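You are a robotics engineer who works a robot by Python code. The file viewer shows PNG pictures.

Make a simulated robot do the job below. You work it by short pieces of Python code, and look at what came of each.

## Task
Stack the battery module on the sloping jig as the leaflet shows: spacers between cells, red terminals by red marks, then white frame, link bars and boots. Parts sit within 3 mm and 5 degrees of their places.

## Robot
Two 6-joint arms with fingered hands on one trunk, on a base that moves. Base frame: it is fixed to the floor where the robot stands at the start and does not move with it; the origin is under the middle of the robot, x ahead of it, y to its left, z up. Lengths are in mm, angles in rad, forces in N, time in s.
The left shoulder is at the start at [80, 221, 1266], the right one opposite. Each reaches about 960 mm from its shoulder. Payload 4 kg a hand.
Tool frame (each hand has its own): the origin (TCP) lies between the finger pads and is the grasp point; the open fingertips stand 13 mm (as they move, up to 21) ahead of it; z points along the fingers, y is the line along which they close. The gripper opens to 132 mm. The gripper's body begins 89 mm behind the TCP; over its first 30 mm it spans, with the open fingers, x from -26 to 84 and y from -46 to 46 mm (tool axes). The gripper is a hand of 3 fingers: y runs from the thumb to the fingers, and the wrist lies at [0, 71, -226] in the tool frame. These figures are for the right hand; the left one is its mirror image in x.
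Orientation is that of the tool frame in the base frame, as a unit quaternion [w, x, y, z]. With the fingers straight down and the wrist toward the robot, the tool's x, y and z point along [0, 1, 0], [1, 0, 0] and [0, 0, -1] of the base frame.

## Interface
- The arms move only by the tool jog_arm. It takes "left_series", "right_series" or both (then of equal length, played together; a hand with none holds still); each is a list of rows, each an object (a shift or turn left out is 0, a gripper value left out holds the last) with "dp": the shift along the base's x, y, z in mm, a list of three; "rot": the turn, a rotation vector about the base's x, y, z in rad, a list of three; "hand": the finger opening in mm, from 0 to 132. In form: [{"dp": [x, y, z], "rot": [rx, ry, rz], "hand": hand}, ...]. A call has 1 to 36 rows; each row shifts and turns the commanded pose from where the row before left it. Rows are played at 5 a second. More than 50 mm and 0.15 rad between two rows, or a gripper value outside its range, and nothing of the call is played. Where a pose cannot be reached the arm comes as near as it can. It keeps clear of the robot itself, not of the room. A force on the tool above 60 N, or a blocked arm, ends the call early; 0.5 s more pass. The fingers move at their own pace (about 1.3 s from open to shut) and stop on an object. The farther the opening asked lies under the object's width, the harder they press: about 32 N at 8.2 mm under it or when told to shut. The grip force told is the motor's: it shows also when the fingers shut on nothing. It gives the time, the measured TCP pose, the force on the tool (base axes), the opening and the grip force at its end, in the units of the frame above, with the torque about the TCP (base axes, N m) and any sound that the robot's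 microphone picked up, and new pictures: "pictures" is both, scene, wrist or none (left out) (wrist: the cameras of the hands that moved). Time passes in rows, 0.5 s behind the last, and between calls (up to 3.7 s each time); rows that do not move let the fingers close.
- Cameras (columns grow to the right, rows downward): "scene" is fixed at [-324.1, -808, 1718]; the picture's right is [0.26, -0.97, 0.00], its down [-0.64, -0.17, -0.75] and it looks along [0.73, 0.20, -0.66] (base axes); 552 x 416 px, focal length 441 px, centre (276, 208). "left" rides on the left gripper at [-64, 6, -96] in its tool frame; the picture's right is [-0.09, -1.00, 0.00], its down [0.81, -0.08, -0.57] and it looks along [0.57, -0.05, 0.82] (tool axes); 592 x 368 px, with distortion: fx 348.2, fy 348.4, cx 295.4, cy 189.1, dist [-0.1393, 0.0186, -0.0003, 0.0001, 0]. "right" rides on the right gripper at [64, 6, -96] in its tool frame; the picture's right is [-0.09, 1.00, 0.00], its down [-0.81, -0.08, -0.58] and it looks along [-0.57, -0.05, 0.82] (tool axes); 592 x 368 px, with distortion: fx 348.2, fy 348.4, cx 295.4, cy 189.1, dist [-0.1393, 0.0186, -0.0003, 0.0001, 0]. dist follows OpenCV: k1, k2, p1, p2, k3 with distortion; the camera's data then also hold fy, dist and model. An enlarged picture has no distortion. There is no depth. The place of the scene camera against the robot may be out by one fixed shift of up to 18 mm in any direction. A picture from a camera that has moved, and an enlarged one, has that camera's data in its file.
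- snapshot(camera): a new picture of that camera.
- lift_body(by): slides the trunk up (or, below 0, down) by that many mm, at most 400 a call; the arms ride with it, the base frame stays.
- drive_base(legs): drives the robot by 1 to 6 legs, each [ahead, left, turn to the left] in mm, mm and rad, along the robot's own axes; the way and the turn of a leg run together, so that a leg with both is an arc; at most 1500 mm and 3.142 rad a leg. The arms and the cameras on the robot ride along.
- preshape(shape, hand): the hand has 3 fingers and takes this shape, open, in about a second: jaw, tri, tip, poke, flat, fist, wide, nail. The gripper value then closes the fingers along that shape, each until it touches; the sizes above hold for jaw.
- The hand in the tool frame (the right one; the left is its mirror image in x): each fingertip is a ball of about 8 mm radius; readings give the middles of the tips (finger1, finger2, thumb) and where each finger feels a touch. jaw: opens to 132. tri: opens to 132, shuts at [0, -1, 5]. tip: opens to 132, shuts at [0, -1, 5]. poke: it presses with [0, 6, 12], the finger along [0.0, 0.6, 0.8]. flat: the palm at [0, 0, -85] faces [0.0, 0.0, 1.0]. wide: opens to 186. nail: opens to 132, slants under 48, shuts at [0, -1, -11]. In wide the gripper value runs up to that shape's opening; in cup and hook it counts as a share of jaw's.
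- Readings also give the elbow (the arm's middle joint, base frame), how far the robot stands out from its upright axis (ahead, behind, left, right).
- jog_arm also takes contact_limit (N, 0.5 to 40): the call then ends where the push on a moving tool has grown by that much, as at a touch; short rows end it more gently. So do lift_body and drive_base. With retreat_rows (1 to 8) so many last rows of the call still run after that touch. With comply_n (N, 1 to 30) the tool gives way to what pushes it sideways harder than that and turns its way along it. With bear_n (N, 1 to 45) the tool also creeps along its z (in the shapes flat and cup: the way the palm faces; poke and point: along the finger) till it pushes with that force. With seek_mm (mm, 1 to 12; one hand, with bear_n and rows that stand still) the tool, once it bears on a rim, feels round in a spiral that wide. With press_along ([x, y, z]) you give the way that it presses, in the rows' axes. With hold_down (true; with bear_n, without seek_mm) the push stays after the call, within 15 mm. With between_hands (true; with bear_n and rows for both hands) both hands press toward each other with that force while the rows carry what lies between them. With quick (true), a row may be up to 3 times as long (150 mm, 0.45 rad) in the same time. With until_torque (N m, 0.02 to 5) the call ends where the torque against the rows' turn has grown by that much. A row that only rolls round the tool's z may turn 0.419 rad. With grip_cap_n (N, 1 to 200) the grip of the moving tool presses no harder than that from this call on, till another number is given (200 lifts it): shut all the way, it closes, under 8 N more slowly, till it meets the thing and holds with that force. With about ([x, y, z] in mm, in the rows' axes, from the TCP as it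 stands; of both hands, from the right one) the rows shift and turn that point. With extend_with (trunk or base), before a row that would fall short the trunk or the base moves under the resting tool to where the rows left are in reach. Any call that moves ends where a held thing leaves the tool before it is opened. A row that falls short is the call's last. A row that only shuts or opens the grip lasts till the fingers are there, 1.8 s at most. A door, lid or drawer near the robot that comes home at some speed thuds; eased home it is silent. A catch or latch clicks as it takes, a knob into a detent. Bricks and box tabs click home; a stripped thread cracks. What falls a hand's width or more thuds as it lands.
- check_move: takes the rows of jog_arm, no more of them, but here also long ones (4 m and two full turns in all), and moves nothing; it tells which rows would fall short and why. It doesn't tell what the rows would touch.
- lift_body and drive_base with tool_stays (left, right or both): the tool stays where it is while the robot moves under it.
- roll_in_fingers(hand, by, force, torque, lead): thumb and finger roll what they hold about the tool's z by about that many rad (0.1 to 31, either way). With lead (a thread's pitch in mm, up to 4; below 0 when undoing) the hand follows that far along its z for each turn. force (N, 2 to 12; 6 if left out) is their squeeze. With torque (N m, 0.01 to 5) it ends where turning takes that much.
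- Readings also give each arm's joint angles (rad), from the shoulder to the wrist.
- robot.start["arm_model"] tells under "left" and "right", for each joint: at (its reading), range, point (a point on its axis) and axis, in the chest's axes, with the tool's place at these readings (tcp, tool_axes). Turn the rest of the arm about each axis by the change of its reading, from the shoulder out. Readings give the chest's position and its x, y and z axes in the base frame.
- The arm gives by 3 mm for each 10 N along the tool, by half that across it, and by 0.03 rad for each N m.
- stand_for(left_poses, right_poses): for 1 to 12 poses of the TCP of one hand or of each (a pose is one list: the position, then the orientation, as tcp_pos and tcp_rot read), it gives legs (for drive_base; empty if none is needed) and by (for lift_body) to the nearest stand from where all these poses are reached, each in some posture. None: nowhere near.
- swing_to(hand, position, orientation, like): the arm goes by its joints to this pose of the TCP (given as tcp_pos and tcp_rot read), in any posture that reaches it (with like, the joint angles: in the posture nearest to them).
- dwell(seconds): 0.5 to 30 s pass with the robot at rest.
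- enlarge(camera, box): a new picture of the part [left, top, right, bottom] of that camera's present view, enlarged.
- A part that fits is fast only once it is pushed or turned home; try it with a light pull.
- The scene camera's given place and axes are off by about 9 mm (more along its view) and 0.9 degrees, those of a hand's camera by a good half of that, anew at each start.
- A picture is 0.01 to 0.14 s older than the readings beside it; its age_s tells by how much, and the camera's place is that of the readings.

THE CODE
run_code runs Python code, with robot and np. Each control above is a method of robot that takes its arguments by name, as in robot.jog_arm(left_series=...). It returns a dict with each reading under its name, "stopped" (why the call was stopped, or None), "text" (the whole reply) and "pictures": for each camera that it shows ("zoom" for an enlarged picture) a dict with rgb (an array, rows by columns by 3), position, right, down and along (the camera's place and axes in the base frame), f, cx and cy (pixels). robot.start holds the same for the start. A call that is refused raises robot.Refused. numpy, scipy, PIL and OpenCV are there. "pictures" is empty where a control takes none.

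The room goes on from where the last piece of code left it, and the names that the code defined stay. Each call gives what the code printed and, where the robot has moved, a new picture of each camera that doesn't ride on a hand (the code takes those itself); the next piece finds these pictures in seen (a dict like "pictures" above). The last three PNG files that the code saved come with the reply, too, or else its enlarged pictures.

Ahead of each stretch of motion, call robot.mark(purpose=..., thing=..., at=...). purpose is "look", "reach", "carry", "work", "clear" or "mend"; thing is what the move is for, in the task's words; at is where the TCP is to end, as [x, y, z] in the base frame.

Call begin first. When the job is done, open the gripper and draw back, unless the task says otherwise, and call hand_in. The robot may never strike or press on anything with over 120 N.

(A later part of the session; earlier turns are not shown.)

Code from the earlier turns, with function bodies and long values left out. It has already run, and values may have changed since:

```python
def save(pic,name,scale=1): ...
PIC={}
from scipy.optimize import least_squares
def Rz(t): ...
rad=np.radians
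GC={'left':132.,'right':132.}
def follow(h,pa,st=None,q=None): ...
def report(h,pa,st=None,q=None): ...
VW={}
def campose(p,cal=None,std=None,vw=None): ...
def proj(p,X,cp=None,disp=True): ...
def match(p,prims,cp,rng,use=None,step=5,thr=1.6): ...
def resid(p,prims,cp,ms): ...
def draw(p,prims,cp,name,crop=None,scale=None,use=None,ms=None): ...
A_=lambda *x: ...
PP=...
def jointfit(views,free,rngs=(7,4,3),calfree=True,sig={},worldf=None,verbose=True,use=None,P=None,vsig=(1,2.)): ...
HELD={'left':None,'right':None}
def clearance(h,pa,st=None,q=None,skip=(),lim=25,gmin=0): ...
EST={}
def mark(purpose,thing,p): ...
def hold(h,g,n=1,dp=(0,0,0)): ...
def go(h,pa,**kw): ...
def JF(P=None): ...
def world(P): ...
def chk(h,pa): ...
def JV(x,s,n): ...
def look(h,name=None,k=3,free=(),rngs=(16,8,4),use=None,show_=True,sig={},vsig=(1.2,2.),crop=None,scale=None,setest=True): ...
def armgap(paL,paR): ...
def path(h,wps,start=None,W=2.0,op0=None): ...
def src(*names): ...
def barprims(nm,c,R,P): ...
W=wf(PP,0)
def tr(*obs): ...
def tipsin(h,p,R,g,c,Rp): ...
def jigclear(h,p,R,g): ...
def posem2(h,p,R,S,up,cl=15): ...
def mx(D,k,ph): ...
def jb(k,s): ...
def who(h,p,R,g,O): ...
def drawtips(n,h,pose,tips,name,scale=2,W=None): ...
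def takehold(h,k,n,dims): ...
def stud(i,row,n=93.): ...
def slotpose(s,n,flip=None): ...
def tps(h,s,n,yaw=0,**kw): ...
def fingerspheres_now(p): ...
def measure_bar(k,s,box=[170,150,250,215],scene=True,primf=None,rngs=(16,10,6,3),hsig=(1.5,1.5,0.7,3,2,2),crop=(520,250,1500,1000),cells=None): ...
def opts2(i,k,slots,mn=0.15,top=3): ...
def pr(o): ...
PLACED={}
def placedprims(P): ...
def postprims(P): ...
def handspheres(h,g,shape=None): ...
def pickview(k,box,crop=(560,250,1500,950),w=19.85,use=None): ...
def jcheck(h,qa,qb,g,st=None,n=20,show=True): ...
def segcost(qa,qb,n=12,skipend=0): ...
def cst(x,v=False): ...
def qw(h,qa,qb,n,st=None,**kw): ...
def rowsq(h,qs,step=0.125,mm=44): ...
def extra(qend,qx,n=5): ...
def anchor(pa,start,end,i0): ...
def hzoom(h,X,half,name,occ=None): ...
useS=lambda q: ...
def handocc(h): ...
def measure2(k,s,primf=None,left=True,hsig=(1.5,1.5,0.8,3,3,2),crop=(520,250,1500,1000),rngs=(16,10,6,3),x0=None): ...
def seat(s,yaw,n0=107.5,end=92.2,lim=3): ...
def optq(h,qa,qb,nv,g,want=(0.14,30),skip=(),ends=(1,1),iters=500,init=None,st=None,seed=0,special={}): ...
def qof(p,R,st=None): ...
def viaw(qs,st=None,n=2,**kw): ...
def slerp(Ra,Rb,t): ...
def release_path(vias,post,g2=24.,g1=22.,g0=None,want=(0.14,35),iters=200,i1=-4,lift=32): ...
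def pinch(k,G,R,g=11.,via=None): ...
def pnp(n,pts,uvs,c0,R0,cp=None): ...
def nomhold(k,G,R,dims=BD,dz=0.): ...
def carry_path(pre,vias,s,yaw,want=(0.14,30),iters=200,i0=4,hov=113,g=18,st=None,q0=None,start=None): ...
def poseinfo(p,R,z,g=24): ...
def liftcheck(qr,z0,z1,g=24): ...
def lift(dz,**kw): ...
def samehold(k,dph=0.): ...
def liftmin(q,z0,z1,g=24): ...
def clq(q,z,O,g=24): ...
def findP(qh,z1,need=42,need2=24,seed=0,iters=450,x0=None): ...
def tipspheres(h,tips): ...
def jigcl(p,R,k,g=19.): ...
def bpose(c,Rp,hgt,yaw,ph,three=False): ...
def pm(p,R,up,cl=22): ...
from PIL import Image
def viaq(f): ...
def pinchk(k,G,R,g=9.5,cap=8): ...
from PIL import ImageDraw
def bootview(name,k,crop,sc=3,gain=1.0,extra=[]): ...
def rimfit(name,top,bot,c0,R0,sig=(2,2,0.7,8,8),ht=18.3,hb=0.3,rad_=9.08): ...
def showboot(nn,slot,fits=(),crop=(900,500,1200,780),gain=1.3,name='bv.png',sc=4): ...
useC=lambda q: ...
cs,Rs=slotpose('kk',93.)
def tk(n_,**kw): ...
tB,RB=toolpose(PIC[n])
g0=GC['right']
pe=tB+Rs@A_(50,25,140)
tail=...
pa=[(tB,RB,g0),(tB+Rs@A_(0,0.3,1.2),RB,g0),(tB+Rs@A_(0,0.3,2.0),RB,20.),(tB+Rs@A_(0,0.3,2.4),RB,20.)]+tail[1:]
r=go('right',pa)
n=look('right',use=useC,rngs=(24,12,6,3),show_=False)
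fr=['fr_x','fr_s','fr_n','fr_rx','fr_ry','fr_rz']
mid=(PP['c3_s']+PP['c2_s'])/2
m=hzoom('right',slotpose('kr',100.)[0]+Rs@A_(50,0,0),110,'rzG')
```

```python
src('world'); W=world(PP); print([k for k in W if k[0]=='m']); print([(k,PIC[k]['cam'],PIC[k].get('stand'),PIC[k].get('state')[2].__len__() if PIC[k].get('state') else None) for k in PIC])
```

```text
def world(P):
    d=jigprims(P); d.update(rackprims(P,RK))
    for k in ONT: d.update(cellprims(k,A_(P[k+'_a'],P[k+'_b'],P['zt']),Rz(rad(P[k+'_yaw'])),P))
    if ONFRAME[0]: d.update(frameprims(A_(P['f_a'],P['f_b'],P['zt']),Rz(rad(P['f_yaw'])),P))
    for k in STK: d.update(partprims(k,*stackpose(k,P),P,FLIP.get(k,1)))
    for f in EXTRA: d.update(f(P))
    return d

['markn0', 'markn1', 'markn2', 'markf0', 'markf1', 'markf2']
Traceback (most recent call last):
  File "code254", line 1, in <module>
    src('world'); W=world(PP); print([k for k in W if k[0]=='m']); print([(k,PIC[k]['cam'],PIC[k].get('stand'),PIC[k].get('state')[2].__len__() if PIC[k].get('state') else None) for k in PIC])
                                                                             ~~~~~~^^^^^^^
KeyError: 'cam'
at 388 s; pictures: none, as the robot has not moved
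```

```python
VWs={k:v.copy() for k,v in VW.items()}
useM=lambda q:useC(q) or q.startswith('mark')
for vs in (['r109','r110'],['r65','r66'],['r72','r74'],['r78','r80'],['l55','l56'],['r53']):
    Q=dict(PP); 
    wf=(lambda P,n_:world(P)) if vs[0] in('r109','r72','r78') else (lambda P,n_:{k:v for k,v in world(P).items() if not k.startswith(('fr','b','k'))})
    try:
        ms=jointfit(vs,['m_s0','pitch','m_l'],rngs=(8,5,3),calfree=False,use=useM,vsig=(1.5,2.),P=Q,worldf=wf,sig={'m_s0':2,'pitch':1,'m_l':1})
        print('  -> middle',round(Q['m_s0']+2.5*Q['pitch'],2))
    except Exception as e: print(vs,e)
VW.update(VWs)
draw(PIC['r109'],world(PP),campose(PIC['r109']),'mk',(560,0,860,760),1.6,use=useM)
```

```text
r109 179 med 0.45 [-0.88 -0.01 -0.97  0.29 -0.47  1.43]
r110 175 med 0.78 [ 1.3  -0.36  1.02  0.23 -3.7   2.43]
{'m_s0': 27.73, 'pitch': 30.09, 'm_l': 21.85}
  -> middle 102.96
r65 421 med 0.83 [ 0.25 -1.85  0.16  0.11 -1.3   2.42]
r66 309 med 0.87 [ 1.59 -0.57 -1.03  1.79 -1.19  2.28]
{'m_s0': 27.89, 'pitch': 30.15, 'm_l': 21.82}
  -> middle 103.26
r72 128 med 0.89 [-0.03  0.04  0.19 -0.92  0.03  0.17]
r74 117 med 0.83 [-2.   -0.25  0.38 -1.94 -0.56  0.13]
{'m_s0': 27.9, 'pitch': 30.1, 'm_l': 21.83}
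  -> middle 103.16
r78 84 med 0.62 [-0.79 -1.02 -0.38 -0.66 -0.31 -0.02]
r80 68 med 1.04 [ 0.38 -1.78 -0.91  0.51 -1.02  0.3 ]
{'m_s0': 27.89, 'pitch': 30.15, 'm_l': 21.82}
  -> middle 103.26
l55 245 med 0.47 [ 0.42 -0.01  1.28 -1.17 -1.2   0.23]
l56 133 med 0.50 [-0.14 -1.77 -0.35 -0.04 -0.29  0.84]
{'m_s0': 27.89, 'pitch': 30.15, 'm_l': 21.82}
  -> middle 103.26
r53 0  [0. 0. 0. 0. 0. 0.]
{'m_s0': 27.89, 'pitch': 30.15, 'm_l': 21.82}
  -> middle 103.26
at 388 s; pictures: mk.png
```

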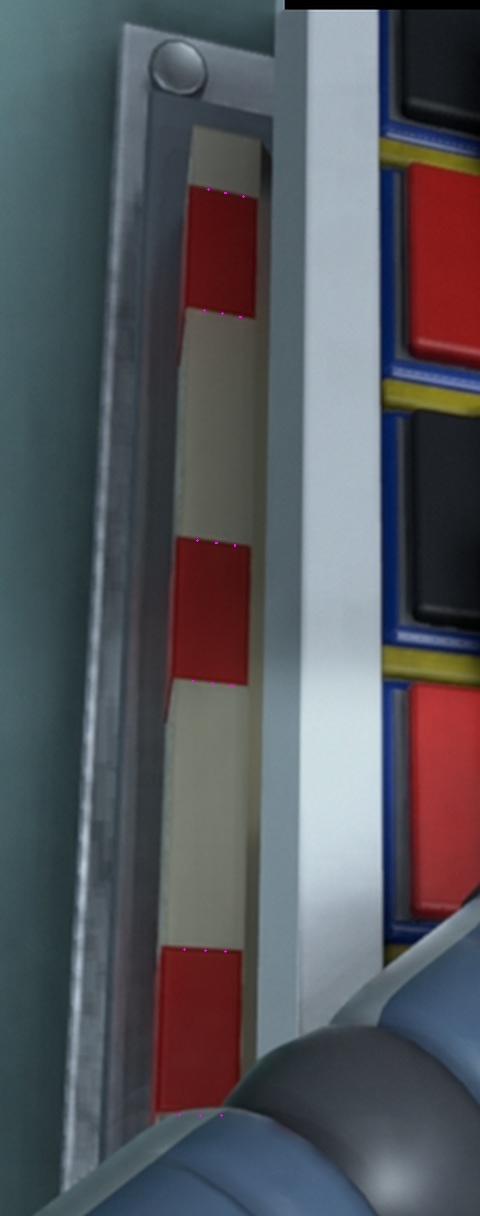

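```python
ims=[Image.fromarray(PIC[k]['rgb']).resize((795,494),Image.LANCZOS) for k in ('r63','r64','r65','r66','l67','r68')]
I=Image.new('RGB',(1590,1482))
for i,im in enumerate(ims): I.paste(im,((i%2)*795,(i//2)*494))
I.save('old.png'); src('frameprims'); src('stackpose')
```

```text
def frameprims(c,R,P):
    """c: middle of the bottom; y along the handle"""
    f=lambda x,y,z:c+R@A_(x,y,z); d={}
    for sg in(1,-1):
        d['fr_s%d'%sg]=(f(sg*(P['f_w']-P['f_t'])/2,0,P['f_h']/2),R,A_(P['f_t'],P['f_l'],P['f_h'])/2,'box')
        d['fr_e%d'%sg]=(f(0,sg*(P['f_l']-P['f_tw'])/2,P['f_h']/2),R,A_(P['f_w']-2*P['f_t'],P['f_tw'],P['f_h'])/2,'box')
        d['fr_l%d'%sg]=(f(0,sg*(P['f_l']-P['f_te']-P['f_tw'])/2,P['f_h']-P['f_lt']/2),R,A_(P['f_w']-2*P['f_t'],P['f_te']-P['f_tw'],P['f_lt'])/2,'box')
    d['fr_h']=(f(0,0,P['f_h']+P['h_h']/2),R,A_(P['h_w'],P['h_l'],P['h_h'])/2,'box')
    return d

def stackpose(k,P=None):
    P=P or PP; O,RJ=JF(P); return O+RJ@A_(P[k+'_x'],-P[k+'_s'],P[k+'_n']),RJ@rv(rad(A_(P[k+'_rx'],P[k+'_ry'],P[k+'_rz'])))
at 388 s; pictures: old.png
```

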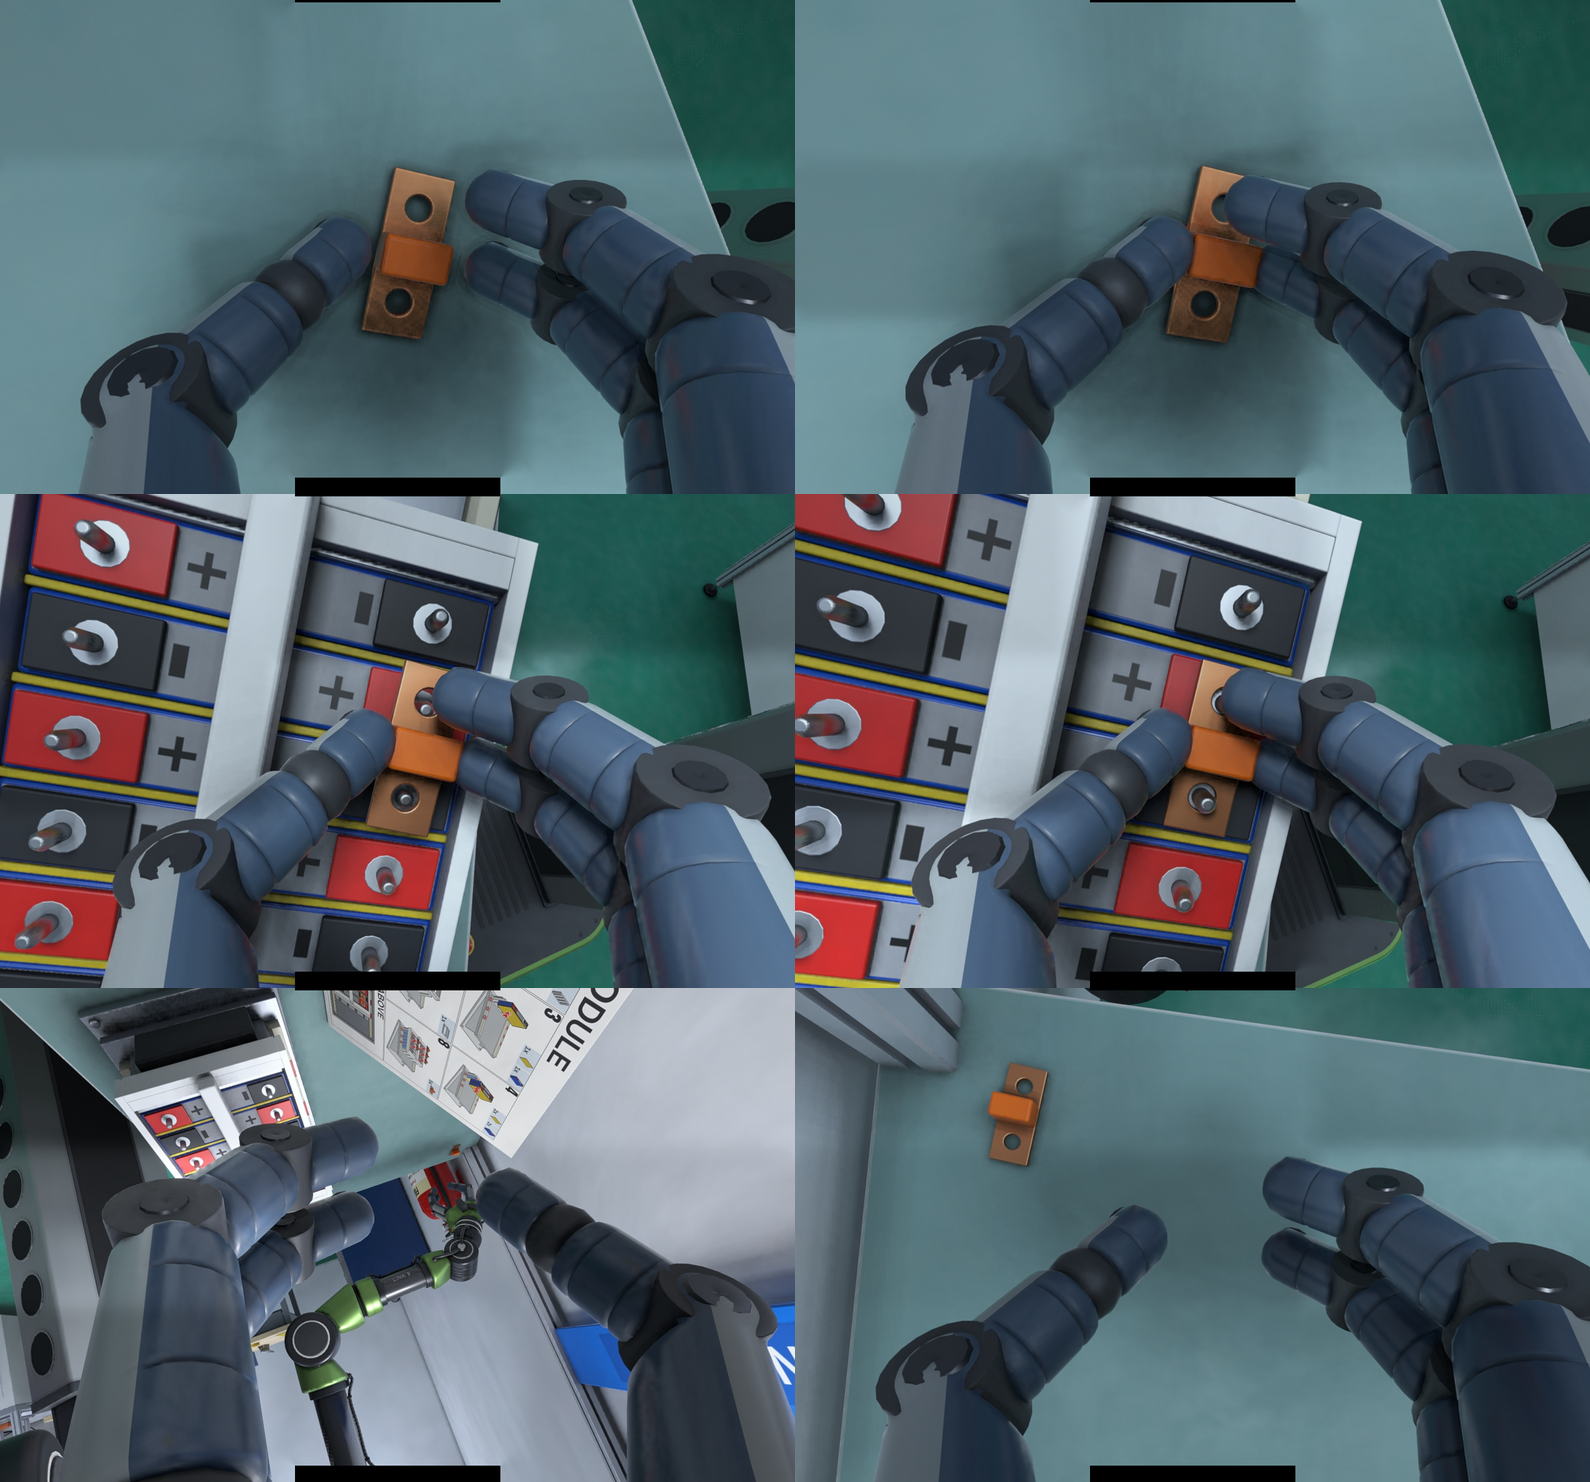

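```python
ims=[Image.fromarray(PIC[k]['rgb']).resize((795,494),Image.LANCZOS) for k in ('r57','r58','r59','r60','r61','r62')]
I=Image.new('RGB',(1590,1482))
for i,im in enumerate(ims): I.paste(im,((i%2)*795,(i//2)*494))
I.save('old.png')
import linecache
ks=[k for k in linecache.cache if str(k).startswith('code')]; print(len(ks),ks[-5:])
```

```text
259 ['code254', 'code255', 'code256', 'code257', 'code258']
at 388 s; pictures: old.png
```

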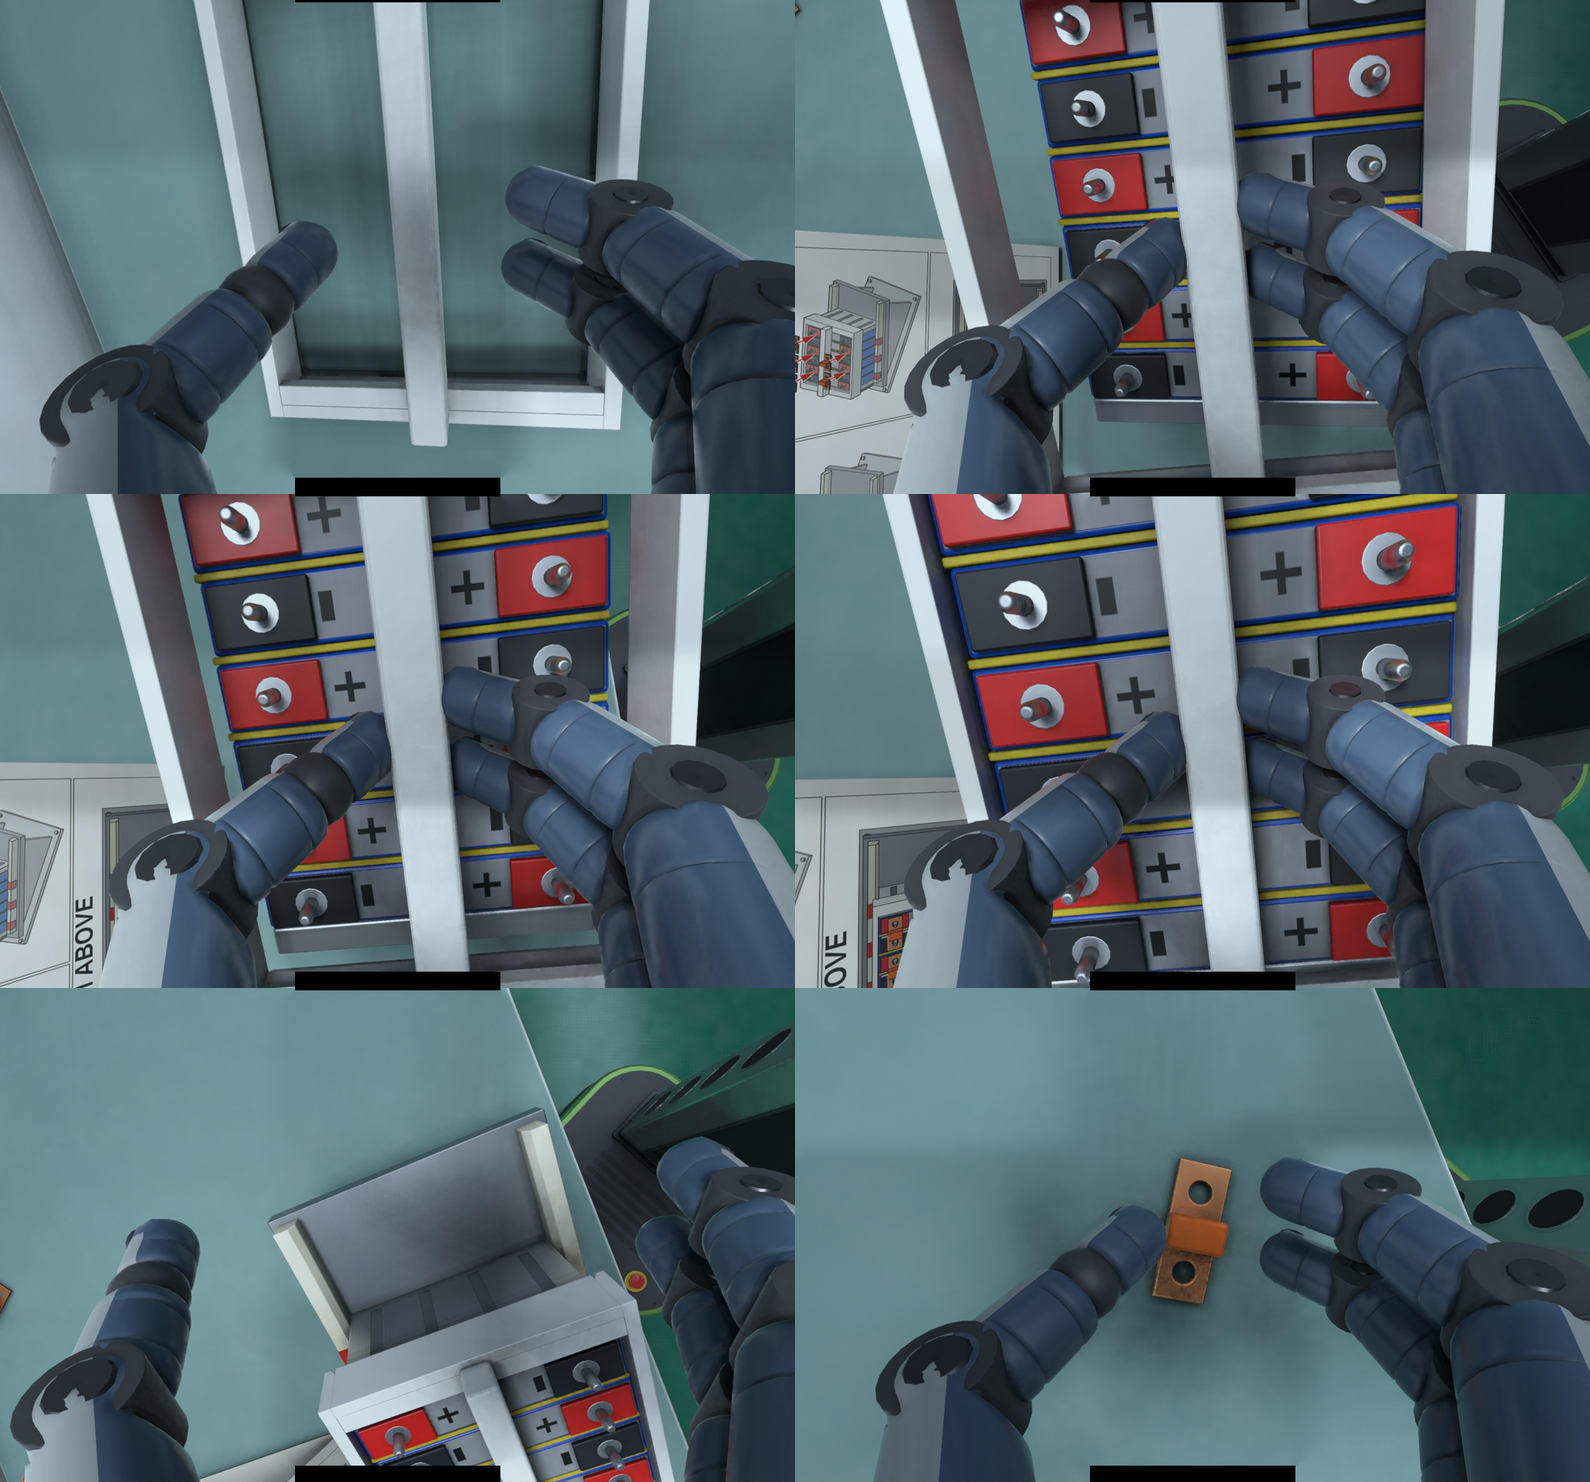

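```python
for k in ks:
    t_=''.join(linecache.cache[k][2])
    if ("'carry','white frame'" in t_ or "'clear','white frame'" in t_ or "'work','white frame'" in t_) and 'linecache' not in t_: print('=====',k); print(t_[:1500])
wf=lambda P,n_:{k:v for k,v in world(P).items() if not k.startswith(('b','k'))}
for v in ('r60','r61','r65','r66'):
    Q=dict(PP); jointfit([v],['fr_s','fr_x'],rngs=(24,12,6,3),calfree=False,use=lambda q:useC(q) or q.startswith('fr'),vsig=(1.5,2.),P=Q,worldf=wf)
    if v=='r60': draw(PIC[v],wf(Q,0),campose(PIC[v]),'f60',(600,950,1700,1236),1.4)
VW.update(VWs)
```

```text
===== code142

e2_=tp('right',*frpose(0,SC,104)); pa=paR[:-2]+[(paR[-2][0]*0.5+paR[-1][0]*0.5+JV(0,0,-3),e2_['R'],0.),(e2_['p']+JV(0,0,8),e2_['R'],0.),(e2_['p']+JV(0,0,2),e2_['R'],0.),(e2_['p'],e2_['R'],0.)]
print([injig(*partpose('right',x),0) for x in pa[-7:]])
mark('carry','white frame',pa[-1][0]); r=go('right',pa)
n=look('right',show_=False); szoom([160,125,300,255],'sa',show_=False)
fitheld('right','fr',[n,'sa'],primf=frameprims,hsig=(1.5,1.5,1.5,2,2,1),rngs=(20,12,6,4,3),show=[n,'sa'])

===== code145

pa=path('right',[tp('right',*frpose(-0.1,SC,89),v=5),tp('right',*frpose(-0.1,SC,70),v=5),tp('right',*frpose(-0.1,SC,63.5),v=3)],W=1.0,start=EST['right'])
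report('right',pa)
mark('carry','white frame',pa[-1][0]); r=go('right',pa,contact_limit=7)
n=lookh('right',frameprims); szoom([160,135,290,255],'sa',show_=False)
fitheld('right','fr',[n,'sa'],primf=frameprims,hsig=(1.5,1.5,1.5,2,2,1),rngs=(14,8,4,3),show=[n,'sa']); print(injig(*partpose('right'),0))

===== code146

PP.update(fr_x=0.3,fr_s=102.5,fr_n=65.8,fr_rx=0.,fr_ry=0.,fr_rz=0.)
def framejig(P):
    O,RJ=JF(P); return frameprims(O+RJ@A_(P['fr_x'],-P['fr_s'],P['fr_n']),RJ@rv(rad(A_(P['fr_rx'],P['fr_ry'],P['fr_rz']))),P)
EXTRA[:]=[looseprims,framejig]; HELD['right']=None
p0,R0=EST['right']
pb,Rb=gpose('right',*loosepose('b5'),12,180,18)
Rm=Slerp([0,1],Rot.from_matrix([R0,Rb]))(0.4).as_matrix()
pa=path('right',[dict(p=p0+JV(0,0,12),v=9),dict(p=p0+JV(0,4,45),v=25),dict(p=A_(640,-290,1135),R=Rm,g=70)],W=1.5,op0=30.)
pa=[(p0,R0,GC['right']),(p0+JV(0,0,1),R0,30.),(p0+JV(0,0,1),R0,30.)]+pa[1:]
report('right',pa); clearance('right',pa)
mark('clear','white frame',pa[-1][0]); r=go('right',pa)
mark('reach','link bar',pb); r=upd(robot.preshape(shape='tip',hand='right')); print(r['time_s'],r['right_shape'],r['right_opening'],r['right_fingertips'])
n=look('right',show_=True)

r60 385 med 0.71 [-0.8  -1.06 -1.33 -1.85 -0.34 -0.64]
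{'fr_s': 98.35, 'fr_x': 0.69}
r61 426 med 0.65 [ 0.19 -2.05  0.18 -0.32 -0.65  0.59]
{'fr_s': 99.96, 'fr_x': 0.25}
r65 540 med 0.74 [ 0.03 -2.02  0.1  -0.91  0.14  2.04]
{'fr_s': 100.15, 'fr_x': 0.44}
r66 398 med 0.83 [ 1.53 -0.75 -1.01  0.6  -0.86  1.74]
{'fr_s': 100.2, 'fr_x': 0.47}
at 388 s; pictures: f60.png
```

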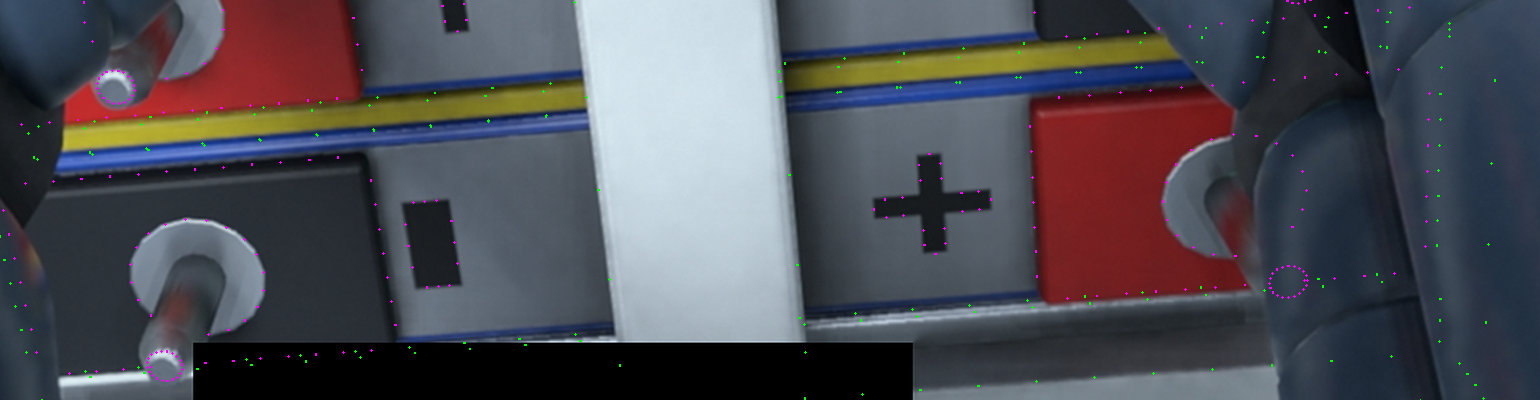

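```python
Q=dict(PP); jointfit(['r60'],[],rngs=(6,3),calfree=False,use=useC,vsig=(1.5,2.),P=Q,worldf=wf)
O_,RJ=JF(); box=(1200,1080,1560,1236); out=Image.new('RGB',(1440,156*4*2))
for j,v in enumerate(('r60','r59')):
    I=bootview(v,'',box,4,1.3); d=ImageDraw.Draw(I)
    if v=='r60':
        for s_,col in((102.5,(0,255,0)),(100.1,(255,0,0))):
            for n_ in (65.82+PP['f_h'],65.82+PP['f_h']-PP['f_lt']):
                X=np.array([O_+RJ@A_(x,-(s_-PP['f_l']/2+PP['f_te']),n_) for x in np.linspace(-75,75,120)])
                for u,w in (proj(PIC[v],X,campose(PIC[v]),False)+0.4-box[:2])*4: d.ellipse([u-2,w-2,u+2,w+2],fill=col)
    out.paste(I,(0,j*624))
out.save('f60.png')
# bars now
for k,s_ in PLACED.items():
    if k[0]!='b': continue
    c0,R0=slotpose(s_,93.); x=np.zeros(3); W0=world(PP); cp=campose(PIC['r111'])
    pose=lambda x:(c0+R0@A_(x[0],x[1],0),R0@Rz(rad(x[2])))
    for rng in (8,4,3):
        MS=match(PIC['r111'],{**W0,**barprims(k,*pose(x),PP)},cp,rng,lambda q:q==k or q.startswith(k+'_'),step=2.5)
        x=least_squares(lambda x:np.r_[resid(PIC['r111'],barprims(k,*pose(x),PP),cp,MS),x*0.01],x,loss='soft_l1').x
    print(k,s_,'x %.2f down-slope %.2f yaw %.1f'%tuple(x))
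```

```text
r60 317 med 0.76 [-0.76 -0.91 -1.42 -0.82 -0.65 -0.9 ]
{}
b5 N2 x -0.69 down-slope 1.30 yaw 2.3
b4 N1 x 1.07 down-slope 1.53 yaw 0.4
b3 F1 x -0.70 down-slope 1.47 yaw -0.1
b1 F2 x 0.37 down-slope 1.41 yaw -0.3
b2 F3 x -0.25 down-slope 1.12 yaw 1.5
at 388 s; pictures: f60.png
```

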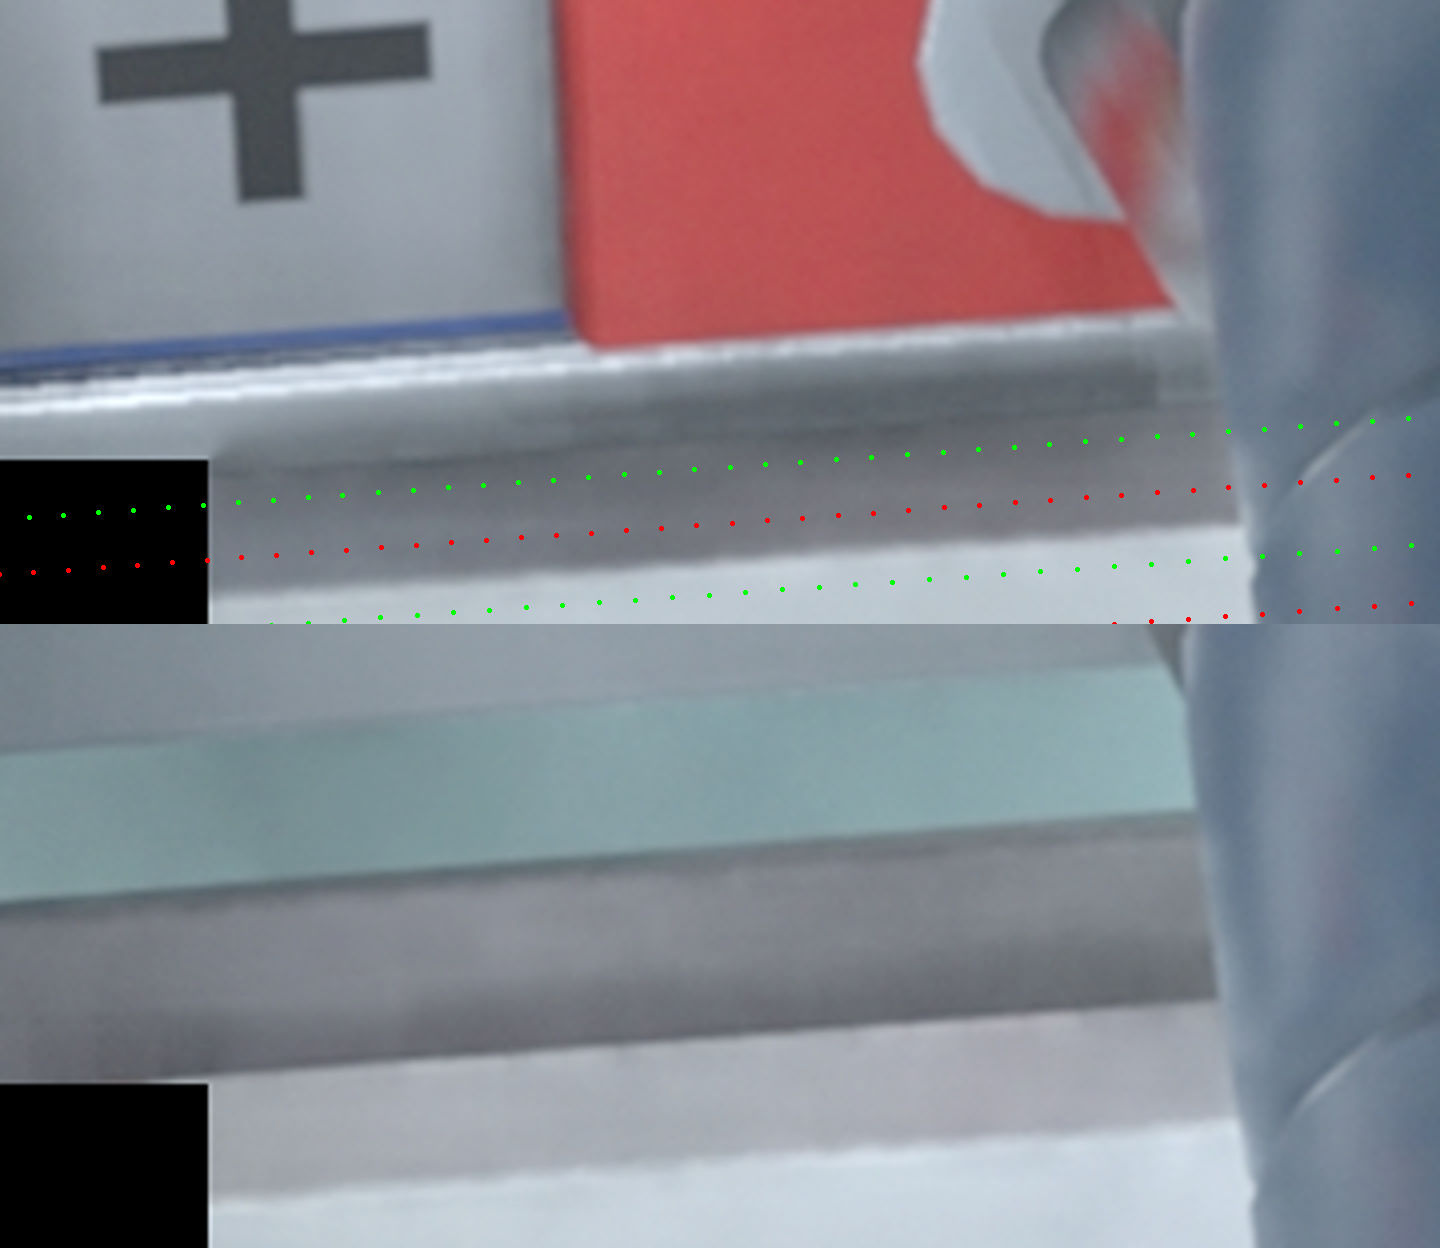

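Request:
hand_in()

```text
Handed in.
```

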